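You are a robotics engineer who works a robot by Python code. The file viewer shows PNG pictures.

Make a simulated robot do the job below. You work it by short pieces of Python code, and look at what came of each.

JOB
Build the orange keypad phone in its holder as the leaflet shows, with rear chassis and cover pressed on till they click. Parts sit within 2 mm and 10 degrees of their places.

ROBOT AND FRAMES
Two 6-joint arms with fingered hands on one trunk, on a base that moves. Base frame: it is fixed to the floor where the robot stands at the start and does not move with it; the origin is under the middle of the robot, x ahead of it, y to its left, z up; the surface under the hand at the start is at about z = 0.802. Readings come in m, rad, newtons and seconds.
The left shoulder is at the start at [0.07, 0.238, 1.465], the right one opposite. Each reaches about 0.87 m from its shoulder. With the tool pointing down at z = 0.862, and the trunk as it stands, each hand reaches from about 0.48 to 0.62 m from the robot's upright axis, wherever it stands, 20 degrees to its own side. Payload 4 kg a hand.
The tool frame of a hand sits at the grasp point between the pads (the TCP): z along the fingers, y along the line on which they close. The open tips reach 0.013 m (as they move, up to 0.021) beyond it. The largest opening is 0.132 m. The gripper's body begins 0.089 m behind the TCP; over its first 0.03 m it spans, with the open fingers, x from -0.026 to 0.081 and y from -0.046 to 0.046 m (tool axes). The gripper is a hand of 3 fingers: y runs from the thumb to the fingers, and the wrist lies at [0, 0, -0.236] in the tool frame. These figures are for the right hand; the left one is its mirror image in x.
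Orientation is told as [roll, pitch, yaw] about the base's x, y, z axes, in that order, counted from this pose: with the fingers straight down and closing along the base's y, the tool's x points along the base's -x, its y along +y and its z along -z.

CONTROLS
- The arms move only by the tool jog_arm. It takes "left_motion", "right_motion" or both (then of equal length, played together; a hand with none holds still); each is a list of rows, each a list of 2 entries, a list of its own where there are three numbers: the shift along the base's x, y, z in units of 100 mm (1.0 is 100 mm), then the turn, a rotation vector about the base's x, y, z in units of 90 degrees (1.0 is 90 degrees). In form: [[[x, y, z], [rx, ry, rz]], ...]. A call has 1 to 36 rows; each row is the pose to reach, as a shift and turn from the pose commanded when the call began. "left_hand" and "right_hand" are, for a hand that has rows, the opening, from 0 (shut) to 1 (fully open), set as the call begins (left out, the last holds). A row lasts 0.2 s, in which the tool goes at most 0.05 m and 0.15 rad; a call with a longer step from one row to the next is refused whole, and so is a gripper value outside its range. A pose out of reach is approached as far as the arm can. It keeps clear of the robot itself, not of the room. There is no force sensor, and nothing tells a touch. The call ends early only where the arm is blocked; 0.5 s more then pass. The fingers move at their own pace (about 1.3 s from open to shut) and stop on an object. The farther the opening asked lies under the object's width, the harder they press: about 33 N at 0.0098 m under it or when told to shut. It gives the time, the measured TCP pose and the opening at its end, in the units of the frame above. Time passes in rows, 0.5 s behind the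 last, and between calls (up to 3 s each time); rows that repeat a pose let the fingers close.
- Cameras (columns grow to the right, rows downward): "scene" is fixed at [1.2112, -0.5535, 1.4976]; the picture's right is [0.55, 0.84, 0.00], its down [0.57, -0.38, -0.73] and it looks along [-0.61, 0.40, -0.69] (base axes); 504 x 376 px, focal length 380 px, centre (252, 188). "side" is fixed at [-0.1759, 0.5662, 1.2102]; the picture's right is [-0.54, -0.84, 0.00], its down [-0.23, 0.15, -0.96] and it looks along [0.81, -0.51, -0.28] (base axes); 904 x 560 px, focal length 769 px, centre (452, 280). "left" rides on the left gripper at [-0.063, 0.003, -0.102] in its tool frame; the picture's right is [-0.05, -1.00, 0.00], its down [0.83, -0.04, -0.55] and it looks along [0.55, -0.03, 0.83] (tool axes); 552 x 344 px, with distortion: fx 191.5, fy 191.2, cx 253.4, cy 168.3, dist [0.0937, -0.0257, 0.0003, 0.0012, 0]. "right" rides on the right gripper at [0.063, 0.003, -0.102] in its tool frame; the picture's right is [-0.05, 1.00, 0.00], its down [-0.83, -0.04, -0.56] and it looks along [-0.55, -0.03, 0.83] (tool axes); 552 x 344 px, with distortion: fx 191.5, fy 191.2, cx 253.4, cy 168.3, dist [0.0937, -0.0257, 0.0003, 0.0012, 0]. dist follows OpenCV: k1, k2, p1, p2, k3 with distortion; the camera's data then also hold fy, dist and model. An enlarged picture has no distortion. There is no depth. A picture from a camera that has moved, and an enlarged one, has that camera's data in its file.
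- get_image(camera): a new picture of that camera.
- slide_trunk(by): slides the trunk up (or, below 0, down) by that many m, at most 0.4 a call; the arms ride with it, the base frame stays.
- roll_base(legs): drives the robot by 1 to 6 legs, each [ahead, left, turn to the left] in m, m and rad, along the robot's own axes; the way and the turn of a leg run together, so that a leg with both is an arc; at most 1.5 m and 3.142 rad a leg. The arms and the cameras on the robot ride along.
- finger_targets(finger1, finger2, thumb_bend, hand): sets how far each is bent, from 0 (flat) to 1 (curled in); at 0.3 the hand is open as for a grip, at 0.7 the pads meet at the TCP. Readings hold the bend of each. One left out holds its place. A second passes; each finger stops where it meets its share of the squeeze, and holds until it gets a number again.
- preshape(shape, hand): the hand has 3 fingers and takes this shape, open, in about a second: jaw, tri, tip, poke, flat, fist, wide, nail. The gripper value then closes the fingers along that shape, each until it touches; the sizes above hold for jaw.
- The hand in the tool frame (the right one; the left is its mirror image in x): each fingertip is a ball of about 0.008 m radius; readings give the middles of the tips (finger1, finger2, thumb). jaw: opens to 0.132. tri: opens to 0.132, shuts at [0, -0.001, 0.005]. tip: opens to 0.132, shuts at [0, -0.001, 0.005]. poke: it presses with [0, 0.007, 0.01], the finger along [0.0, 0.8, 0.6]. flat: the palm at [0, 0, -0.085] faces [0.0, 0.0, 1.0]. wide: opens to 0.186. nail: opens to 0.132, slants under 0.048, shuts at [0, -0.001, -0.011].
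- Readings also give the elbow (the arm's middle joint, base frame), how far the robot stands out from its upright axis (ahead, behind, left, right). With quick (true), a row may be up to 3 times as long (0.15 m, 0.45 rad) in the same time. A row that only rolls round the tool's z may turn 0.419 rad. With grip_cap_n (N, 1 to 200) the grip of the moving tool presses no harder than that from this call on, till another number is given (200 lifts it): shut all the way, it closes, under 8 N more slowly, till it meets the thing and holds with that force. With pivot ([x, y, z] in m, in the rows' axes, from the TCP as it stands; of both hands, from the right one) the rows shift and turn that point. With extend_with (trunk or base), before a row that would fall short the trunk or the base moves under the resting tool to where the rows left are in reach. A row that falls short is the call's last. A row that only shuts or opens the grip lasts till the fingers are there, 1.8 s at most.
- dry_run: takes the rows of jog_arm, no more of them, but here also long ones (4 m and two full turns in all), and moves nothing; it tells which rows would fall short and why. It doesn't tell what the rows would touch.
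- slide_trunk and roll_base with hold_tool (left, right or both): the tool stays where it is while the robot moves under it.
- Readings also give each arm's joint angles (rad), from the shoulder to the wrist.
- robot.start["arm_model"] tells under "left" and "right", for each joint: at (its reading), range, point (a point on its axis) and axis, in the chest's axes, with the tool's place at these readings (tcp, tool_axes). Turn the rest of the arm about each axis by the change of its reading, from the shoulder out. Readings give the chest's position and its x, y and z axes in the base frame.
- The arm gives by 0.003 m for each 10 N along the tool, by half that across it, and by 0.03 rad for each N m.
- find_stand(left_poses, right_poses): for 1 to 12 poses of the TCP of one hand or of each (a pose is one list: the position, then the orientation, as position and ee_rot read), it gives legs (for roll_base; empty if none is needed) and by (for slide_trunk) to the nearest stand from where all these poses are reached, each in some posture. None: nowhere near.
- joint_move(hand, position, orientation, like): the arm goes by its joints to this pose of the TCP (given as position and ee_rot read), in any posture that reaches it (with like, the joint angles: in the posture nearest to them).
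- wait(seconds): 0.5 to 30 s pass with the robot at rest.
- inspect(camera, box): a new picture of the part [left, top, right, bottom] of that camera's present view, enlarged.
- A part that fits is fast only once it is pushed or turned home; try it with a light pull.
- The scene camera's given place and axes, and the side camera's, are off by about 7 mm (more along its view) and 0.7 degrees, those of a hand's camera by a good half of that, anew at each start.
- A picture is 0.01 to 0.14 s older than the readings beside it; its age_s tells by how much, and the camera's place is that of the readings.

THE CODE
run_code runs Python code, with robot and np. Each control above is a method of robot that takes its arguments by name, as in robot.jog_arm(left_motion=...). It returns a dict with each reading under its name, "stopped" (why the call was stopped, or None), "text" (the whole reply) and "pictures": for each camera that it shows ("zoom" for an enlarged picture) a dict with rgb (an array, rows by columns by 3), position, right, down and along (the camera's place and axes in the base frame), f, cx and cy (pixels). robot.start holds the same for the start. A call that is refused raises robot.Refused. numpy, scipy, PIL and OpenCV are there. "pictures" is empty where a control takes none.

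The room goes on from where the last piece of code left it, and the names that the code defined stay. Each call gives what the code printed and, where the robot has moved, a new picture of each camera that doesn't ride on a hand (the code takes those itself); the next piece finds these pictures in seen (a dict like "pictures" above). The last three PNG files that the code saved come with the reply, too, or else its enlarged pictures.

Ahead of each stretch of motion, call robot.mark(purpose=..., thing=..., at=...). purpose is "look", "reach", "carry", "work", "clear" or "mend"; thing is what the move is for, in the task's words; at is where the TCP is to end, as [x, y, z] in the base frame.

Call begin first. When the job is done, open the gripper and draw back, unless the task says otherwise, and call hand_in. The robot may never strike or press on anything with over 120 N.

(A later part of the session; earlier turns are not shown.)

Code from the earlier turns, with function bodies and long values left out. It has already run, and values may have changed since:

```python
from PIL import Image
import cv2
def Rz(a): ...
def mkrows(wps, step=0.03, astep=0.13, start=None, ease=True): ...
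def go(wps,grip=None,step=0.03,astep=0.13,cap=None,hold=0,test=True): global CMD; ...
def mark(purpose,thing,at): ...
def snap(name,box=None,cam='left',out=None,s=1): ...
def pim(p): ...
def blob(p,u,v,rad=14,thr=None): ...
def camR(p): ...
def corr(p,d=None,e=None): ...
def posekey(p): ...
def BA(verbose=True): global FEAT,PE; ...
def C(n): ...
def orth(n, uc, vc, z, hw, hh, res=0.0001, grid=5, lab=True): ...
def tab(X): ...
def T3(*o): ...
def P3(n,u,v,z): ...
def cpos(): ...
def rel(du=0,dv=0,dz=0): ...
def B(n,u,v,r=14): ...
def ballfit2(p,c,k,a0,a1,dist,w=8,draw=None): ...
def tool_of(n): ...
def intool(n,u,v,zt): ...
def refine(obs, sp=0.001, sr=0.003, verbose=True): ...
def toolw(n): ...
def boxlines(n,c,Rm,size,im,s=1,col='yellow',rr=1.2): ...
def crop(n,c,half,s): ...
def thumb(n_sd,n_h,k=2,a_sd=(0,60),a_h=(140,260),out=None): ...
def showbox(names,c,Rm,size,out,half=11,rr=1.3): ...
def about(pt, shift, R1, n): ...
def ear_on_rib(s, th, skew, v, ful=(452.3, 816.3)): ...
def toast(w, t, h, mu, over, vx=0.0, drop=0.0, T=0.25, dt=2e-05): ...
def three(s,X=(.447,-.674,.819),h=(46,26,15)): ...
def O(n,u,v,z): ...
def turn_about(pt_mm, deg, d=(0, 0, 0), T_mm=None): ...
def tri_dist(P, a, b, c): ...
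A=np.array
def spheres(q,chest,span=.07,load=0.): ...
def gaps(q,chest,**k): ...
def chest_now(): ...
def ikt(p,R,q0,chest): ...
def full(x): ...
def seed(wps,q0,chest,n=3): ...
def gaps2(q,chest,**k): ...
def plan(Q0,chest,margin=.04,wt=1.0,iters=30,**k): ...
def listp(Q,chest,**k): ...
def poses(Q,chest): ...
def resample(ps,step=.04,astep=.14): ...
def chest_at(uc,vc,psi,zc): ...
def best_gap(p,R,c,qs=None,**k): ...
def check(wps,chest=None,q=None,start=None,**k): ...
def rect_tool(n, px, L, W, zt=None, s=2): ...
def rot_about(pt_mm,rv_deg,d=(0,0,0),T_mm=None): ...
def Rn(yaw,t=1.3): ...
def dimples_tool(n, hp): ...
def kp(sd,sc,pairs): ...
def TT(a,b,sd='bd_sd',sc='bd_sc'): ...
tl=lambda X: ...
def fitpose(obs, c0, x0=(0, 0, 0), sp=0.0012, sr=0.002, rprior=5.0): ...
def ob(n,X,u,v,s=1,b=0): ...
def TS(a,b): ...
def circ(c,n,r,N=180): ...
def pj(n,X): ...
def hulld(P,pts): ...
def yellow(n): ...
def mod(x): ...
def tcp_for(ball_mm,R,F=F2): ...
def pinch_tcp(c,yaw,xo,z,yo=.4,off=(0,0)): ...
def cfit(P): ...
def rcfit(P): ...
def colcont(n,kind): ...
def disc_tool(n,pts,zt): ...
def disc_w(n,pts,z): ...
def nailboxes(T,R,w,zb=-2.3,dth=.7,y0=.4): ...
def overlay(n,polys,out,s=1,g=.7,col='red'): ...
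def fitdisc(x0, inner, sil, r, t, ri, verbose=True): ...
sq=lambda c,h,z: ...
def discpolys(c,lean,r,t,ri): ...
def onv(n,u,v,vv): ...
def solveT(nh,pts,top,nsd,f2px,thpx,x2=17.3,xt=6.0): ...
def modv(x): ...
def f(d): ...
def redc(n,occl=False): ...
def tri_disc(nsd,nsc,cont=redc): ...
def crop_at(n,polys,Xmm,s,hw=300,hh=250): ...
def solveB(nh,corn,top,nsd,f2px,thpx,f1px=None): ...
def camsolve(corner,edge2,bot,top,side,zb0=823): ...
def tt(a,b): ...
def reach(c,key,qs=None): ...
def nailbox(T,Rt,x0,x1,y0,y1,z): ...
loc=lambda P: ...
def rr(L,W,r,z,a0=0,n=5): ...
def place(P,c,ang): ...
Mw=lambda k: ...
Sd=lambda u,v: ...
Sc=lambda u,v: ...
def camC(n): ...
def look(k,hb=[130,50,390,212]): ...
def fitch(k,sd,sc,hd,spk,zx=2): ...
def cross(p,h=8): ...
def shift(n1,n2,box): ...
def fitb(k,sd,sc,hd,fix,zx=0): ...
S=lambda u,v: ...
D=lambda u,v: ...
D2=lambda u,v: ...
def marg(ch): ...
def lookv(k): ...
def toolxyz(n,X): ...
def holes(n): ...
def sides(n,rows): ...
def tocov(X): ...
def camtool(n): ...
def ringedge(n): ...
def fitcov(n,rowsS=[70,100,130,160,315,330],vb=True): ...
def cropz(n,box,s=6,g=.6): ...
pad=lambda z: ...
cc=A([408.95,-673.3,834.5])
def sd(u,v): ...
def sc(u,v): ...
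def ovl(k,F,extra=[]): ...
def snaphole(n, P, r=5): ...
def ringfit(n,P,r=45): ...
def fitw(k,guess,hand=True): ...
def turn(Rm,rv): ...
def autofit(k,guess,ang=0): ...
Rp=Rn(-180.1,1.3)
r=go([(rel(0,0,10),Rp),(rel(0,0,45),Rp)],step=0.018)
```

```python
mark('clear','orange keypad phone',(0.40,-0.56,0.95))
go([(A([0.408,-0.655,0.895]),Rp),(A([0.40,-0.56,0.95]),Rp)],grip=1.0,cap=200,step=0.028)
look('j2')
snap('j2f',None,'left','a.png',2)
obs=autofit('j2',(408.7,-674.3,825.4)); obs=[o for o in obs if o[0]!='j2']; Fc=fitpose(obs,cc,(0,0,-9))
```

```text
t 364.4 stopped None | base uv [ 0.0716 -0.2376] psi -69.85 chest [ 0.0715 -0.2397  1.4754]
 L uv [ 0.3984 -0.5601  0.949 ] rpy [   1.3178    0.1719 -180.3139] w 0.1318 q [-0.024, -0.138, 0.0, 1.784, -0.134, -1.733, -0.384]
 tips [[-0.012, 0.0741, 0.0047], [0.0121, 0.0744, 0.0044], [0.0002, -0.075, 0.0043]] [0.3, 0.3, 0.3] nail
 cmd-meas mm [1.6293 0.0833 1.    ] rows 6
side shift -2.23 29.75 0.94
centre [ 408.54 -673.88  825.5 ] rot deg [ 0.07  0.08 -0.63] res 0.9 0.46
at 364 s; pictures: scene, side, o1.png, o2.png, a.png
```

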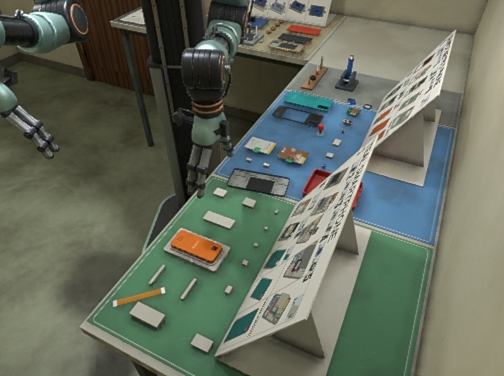

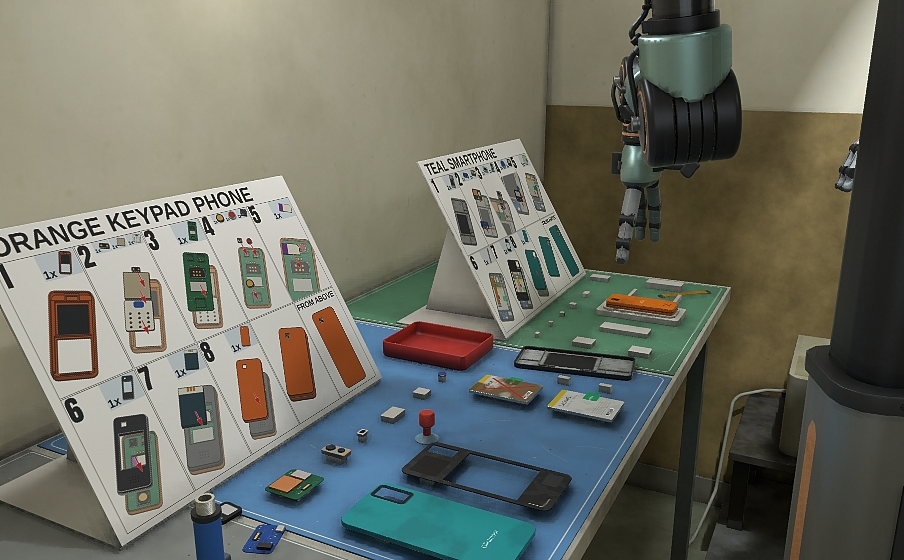

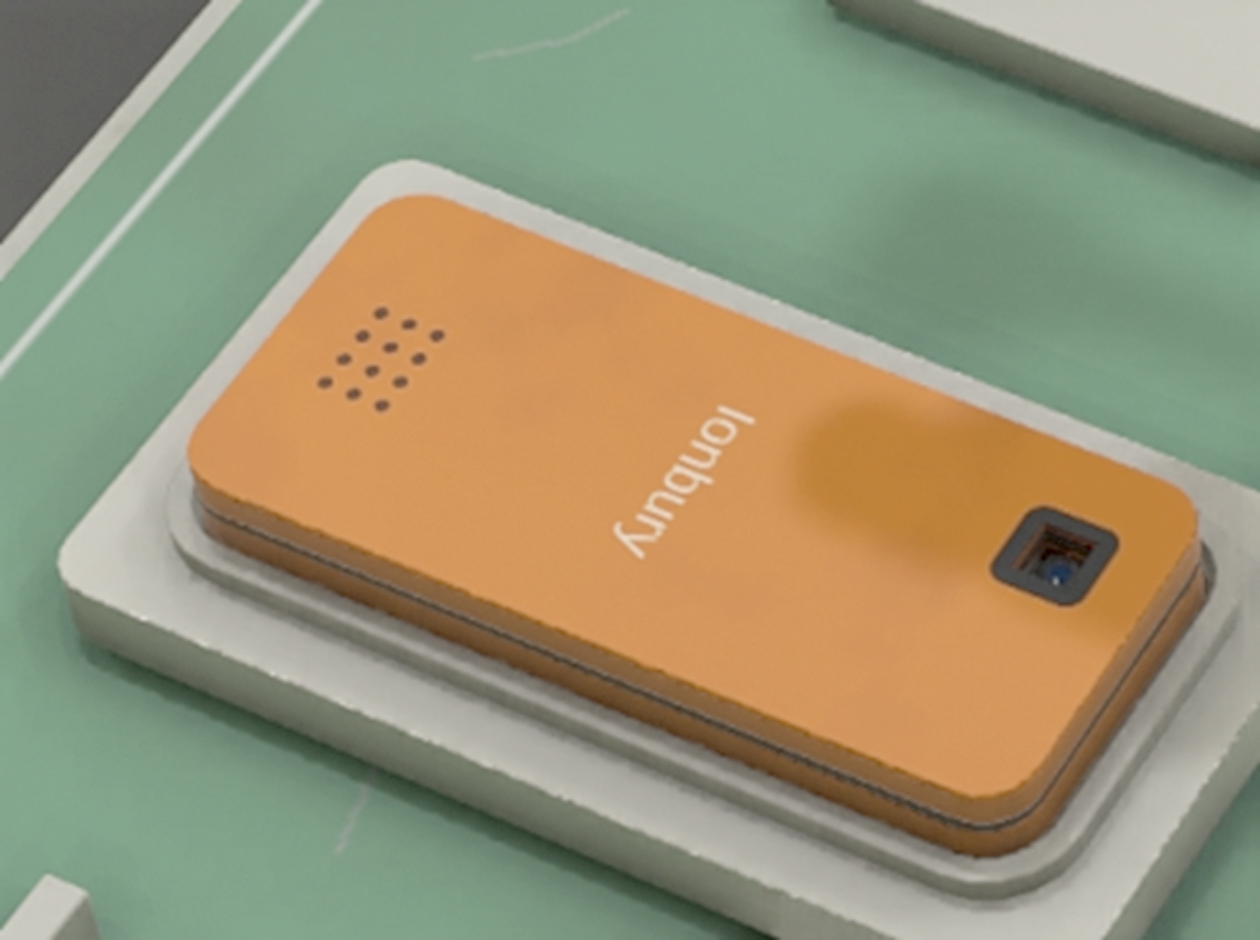

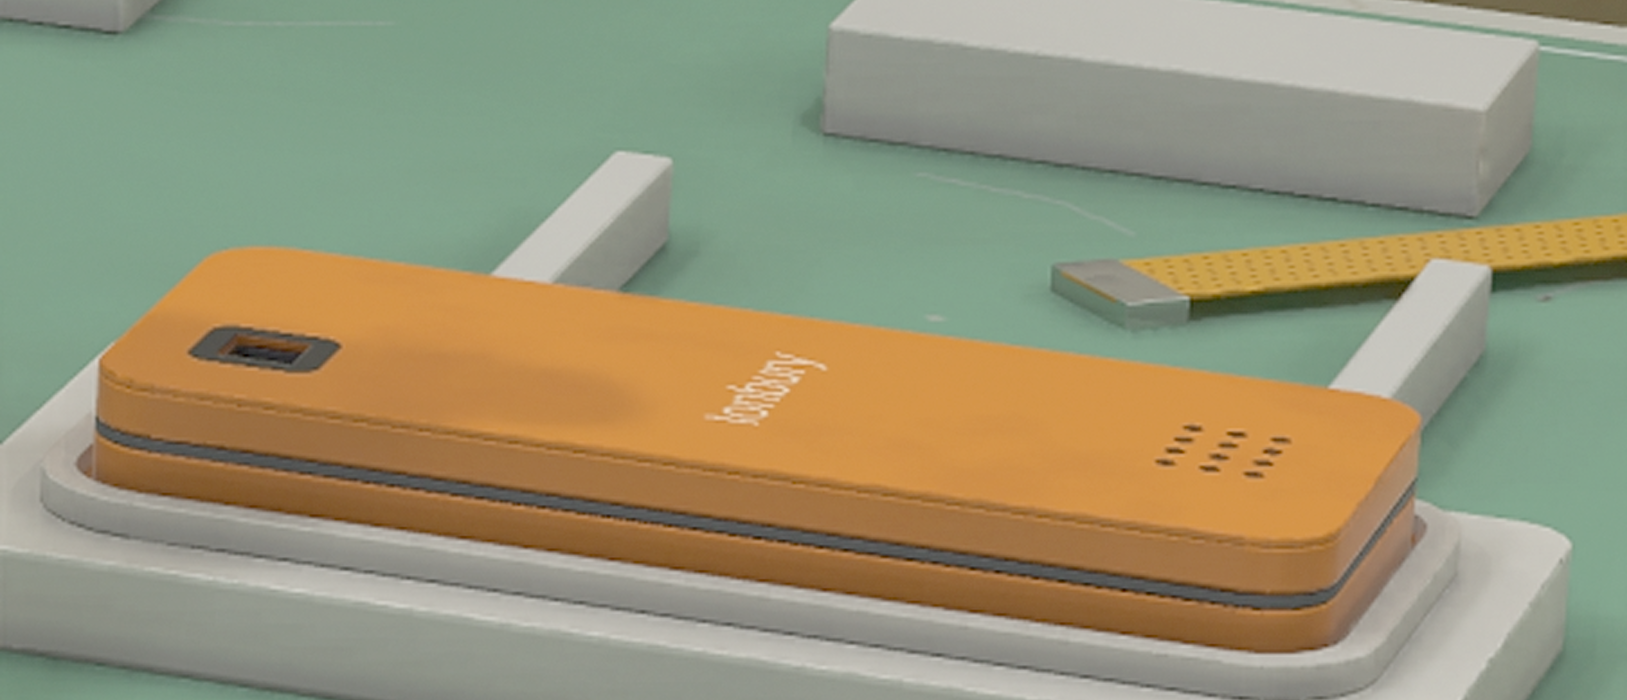

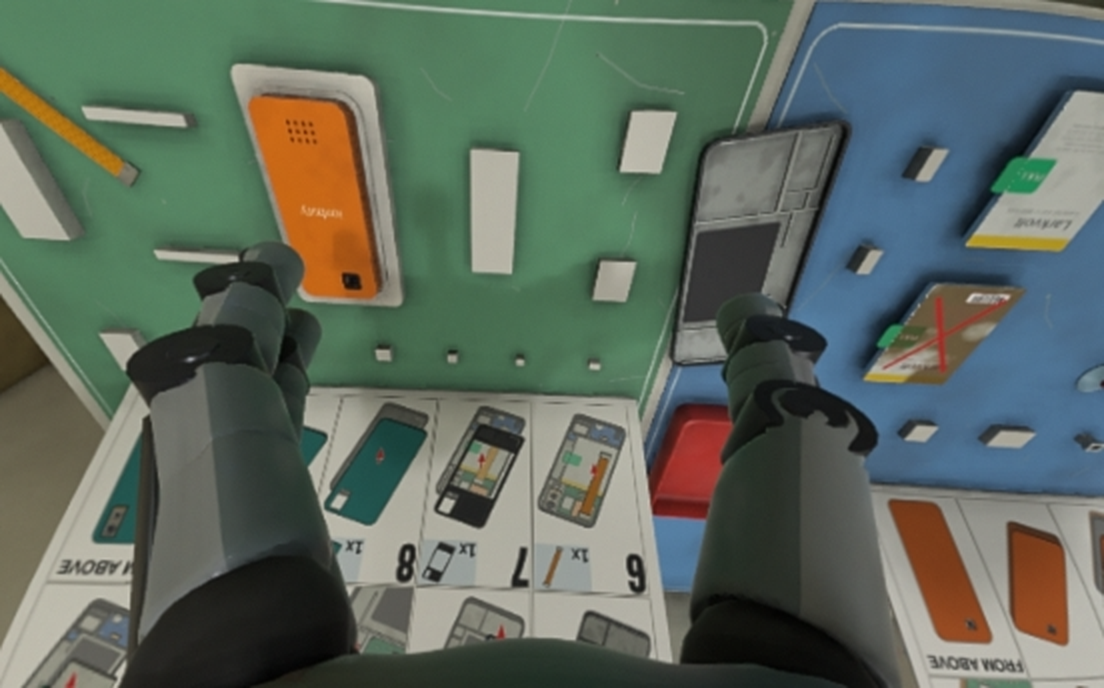

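```python
s0=robot.start['pictures']; 
n1=robot.get_image(camera='scene')['pictures']['scene']['rgb']; n2=robot.get_image(camera='side')['pictures']['side']['rgb']
up=lambda im,s:cv2.resize(np.asarray(im).astype('uint8'),None,fx=s,fy=s,interpolation=cv2.INTER_CUBIC)
Image.fromarray(np.hstack([up(s0['scene']['rgb'][0:376,70:470],2),up(n1[0:376,70:470],2)])).save('o1.png')
Image.fromarray(np.vstack([up(s0['side']['rgb'][250:560,150:860],2),up(n2[250:560,150:860],2)])).save('o2.png')
```

```text
at 364 s; pictures: o1.png, o2.png
```

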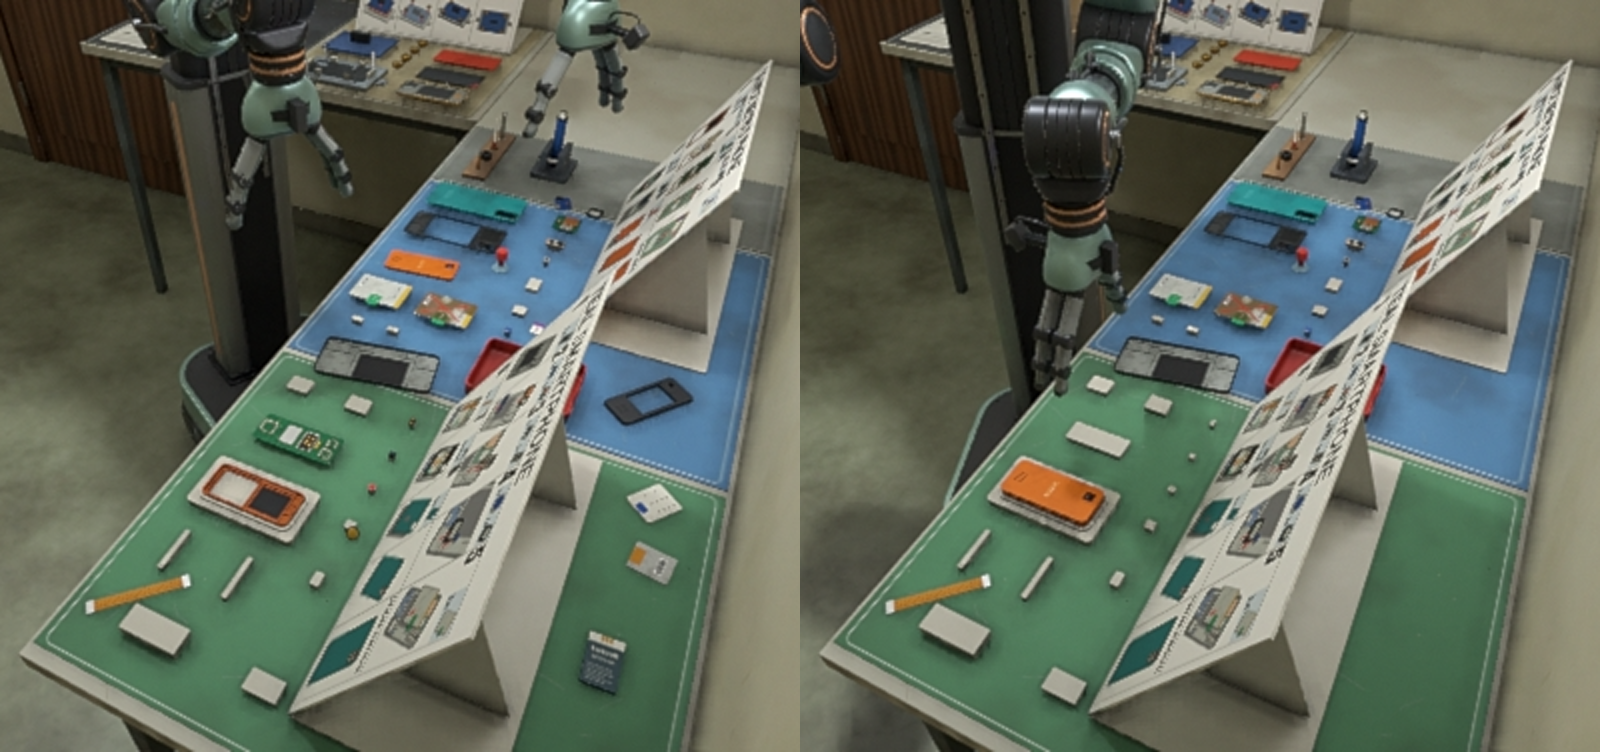

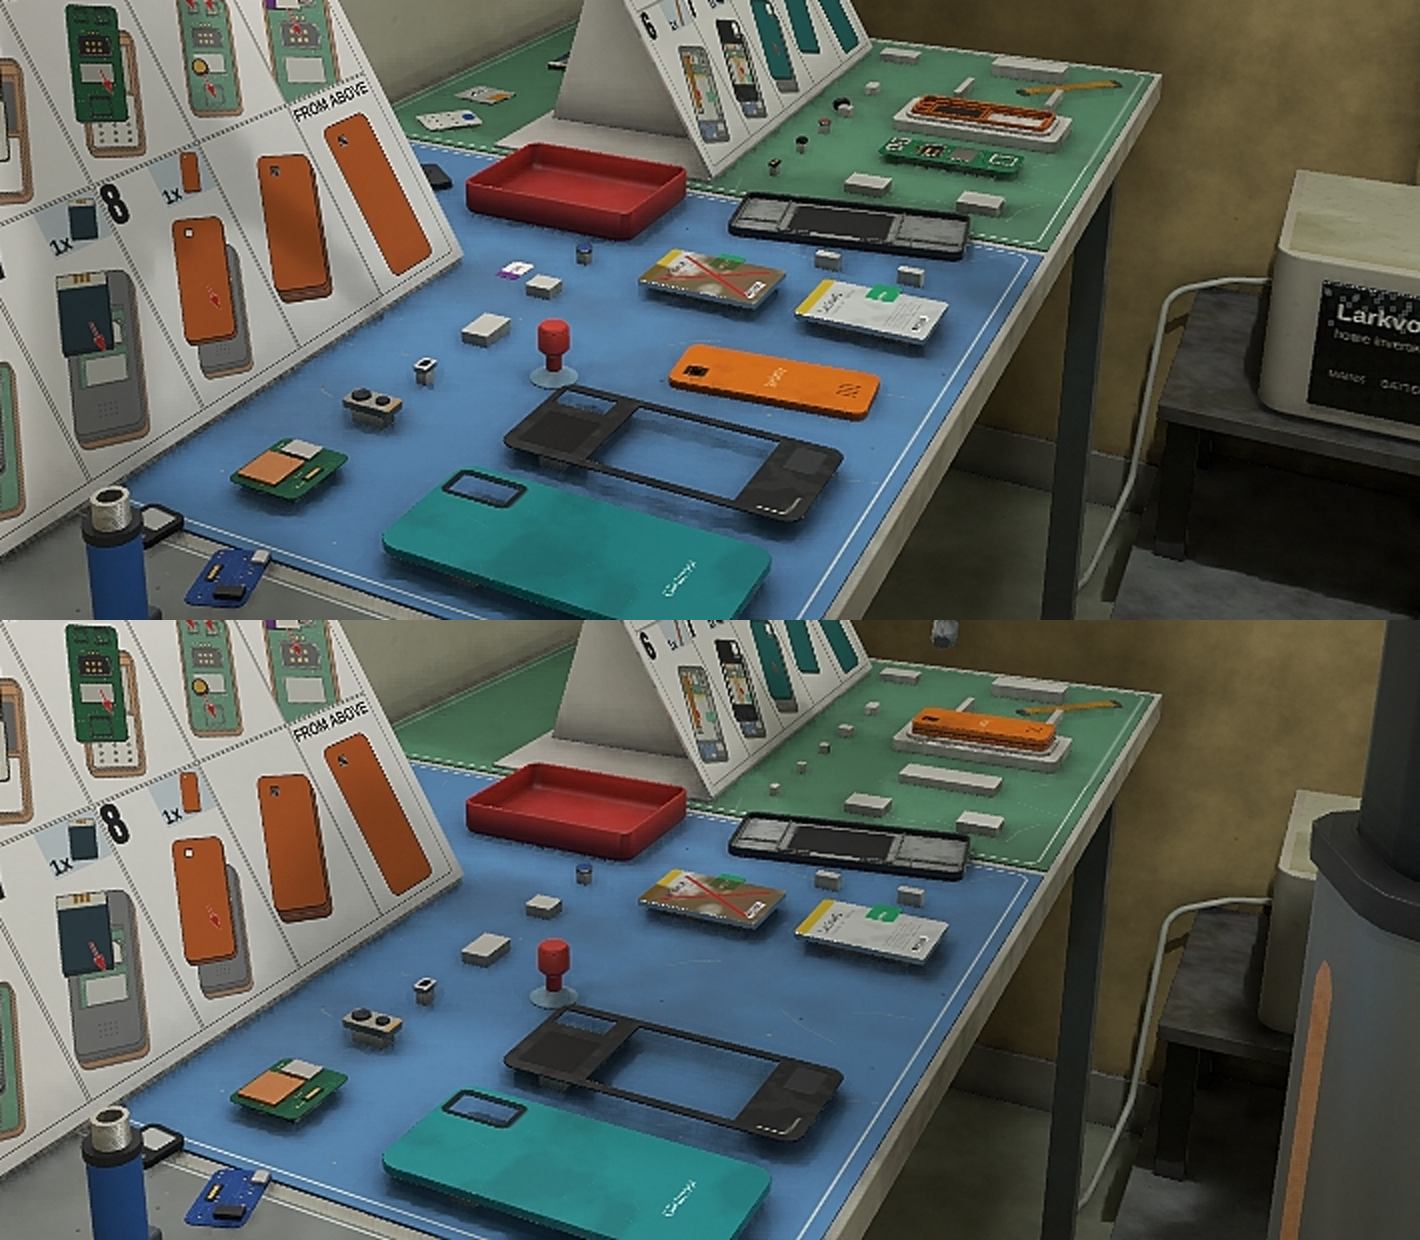

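Request:
hand_in()

```text
Handed in.
```

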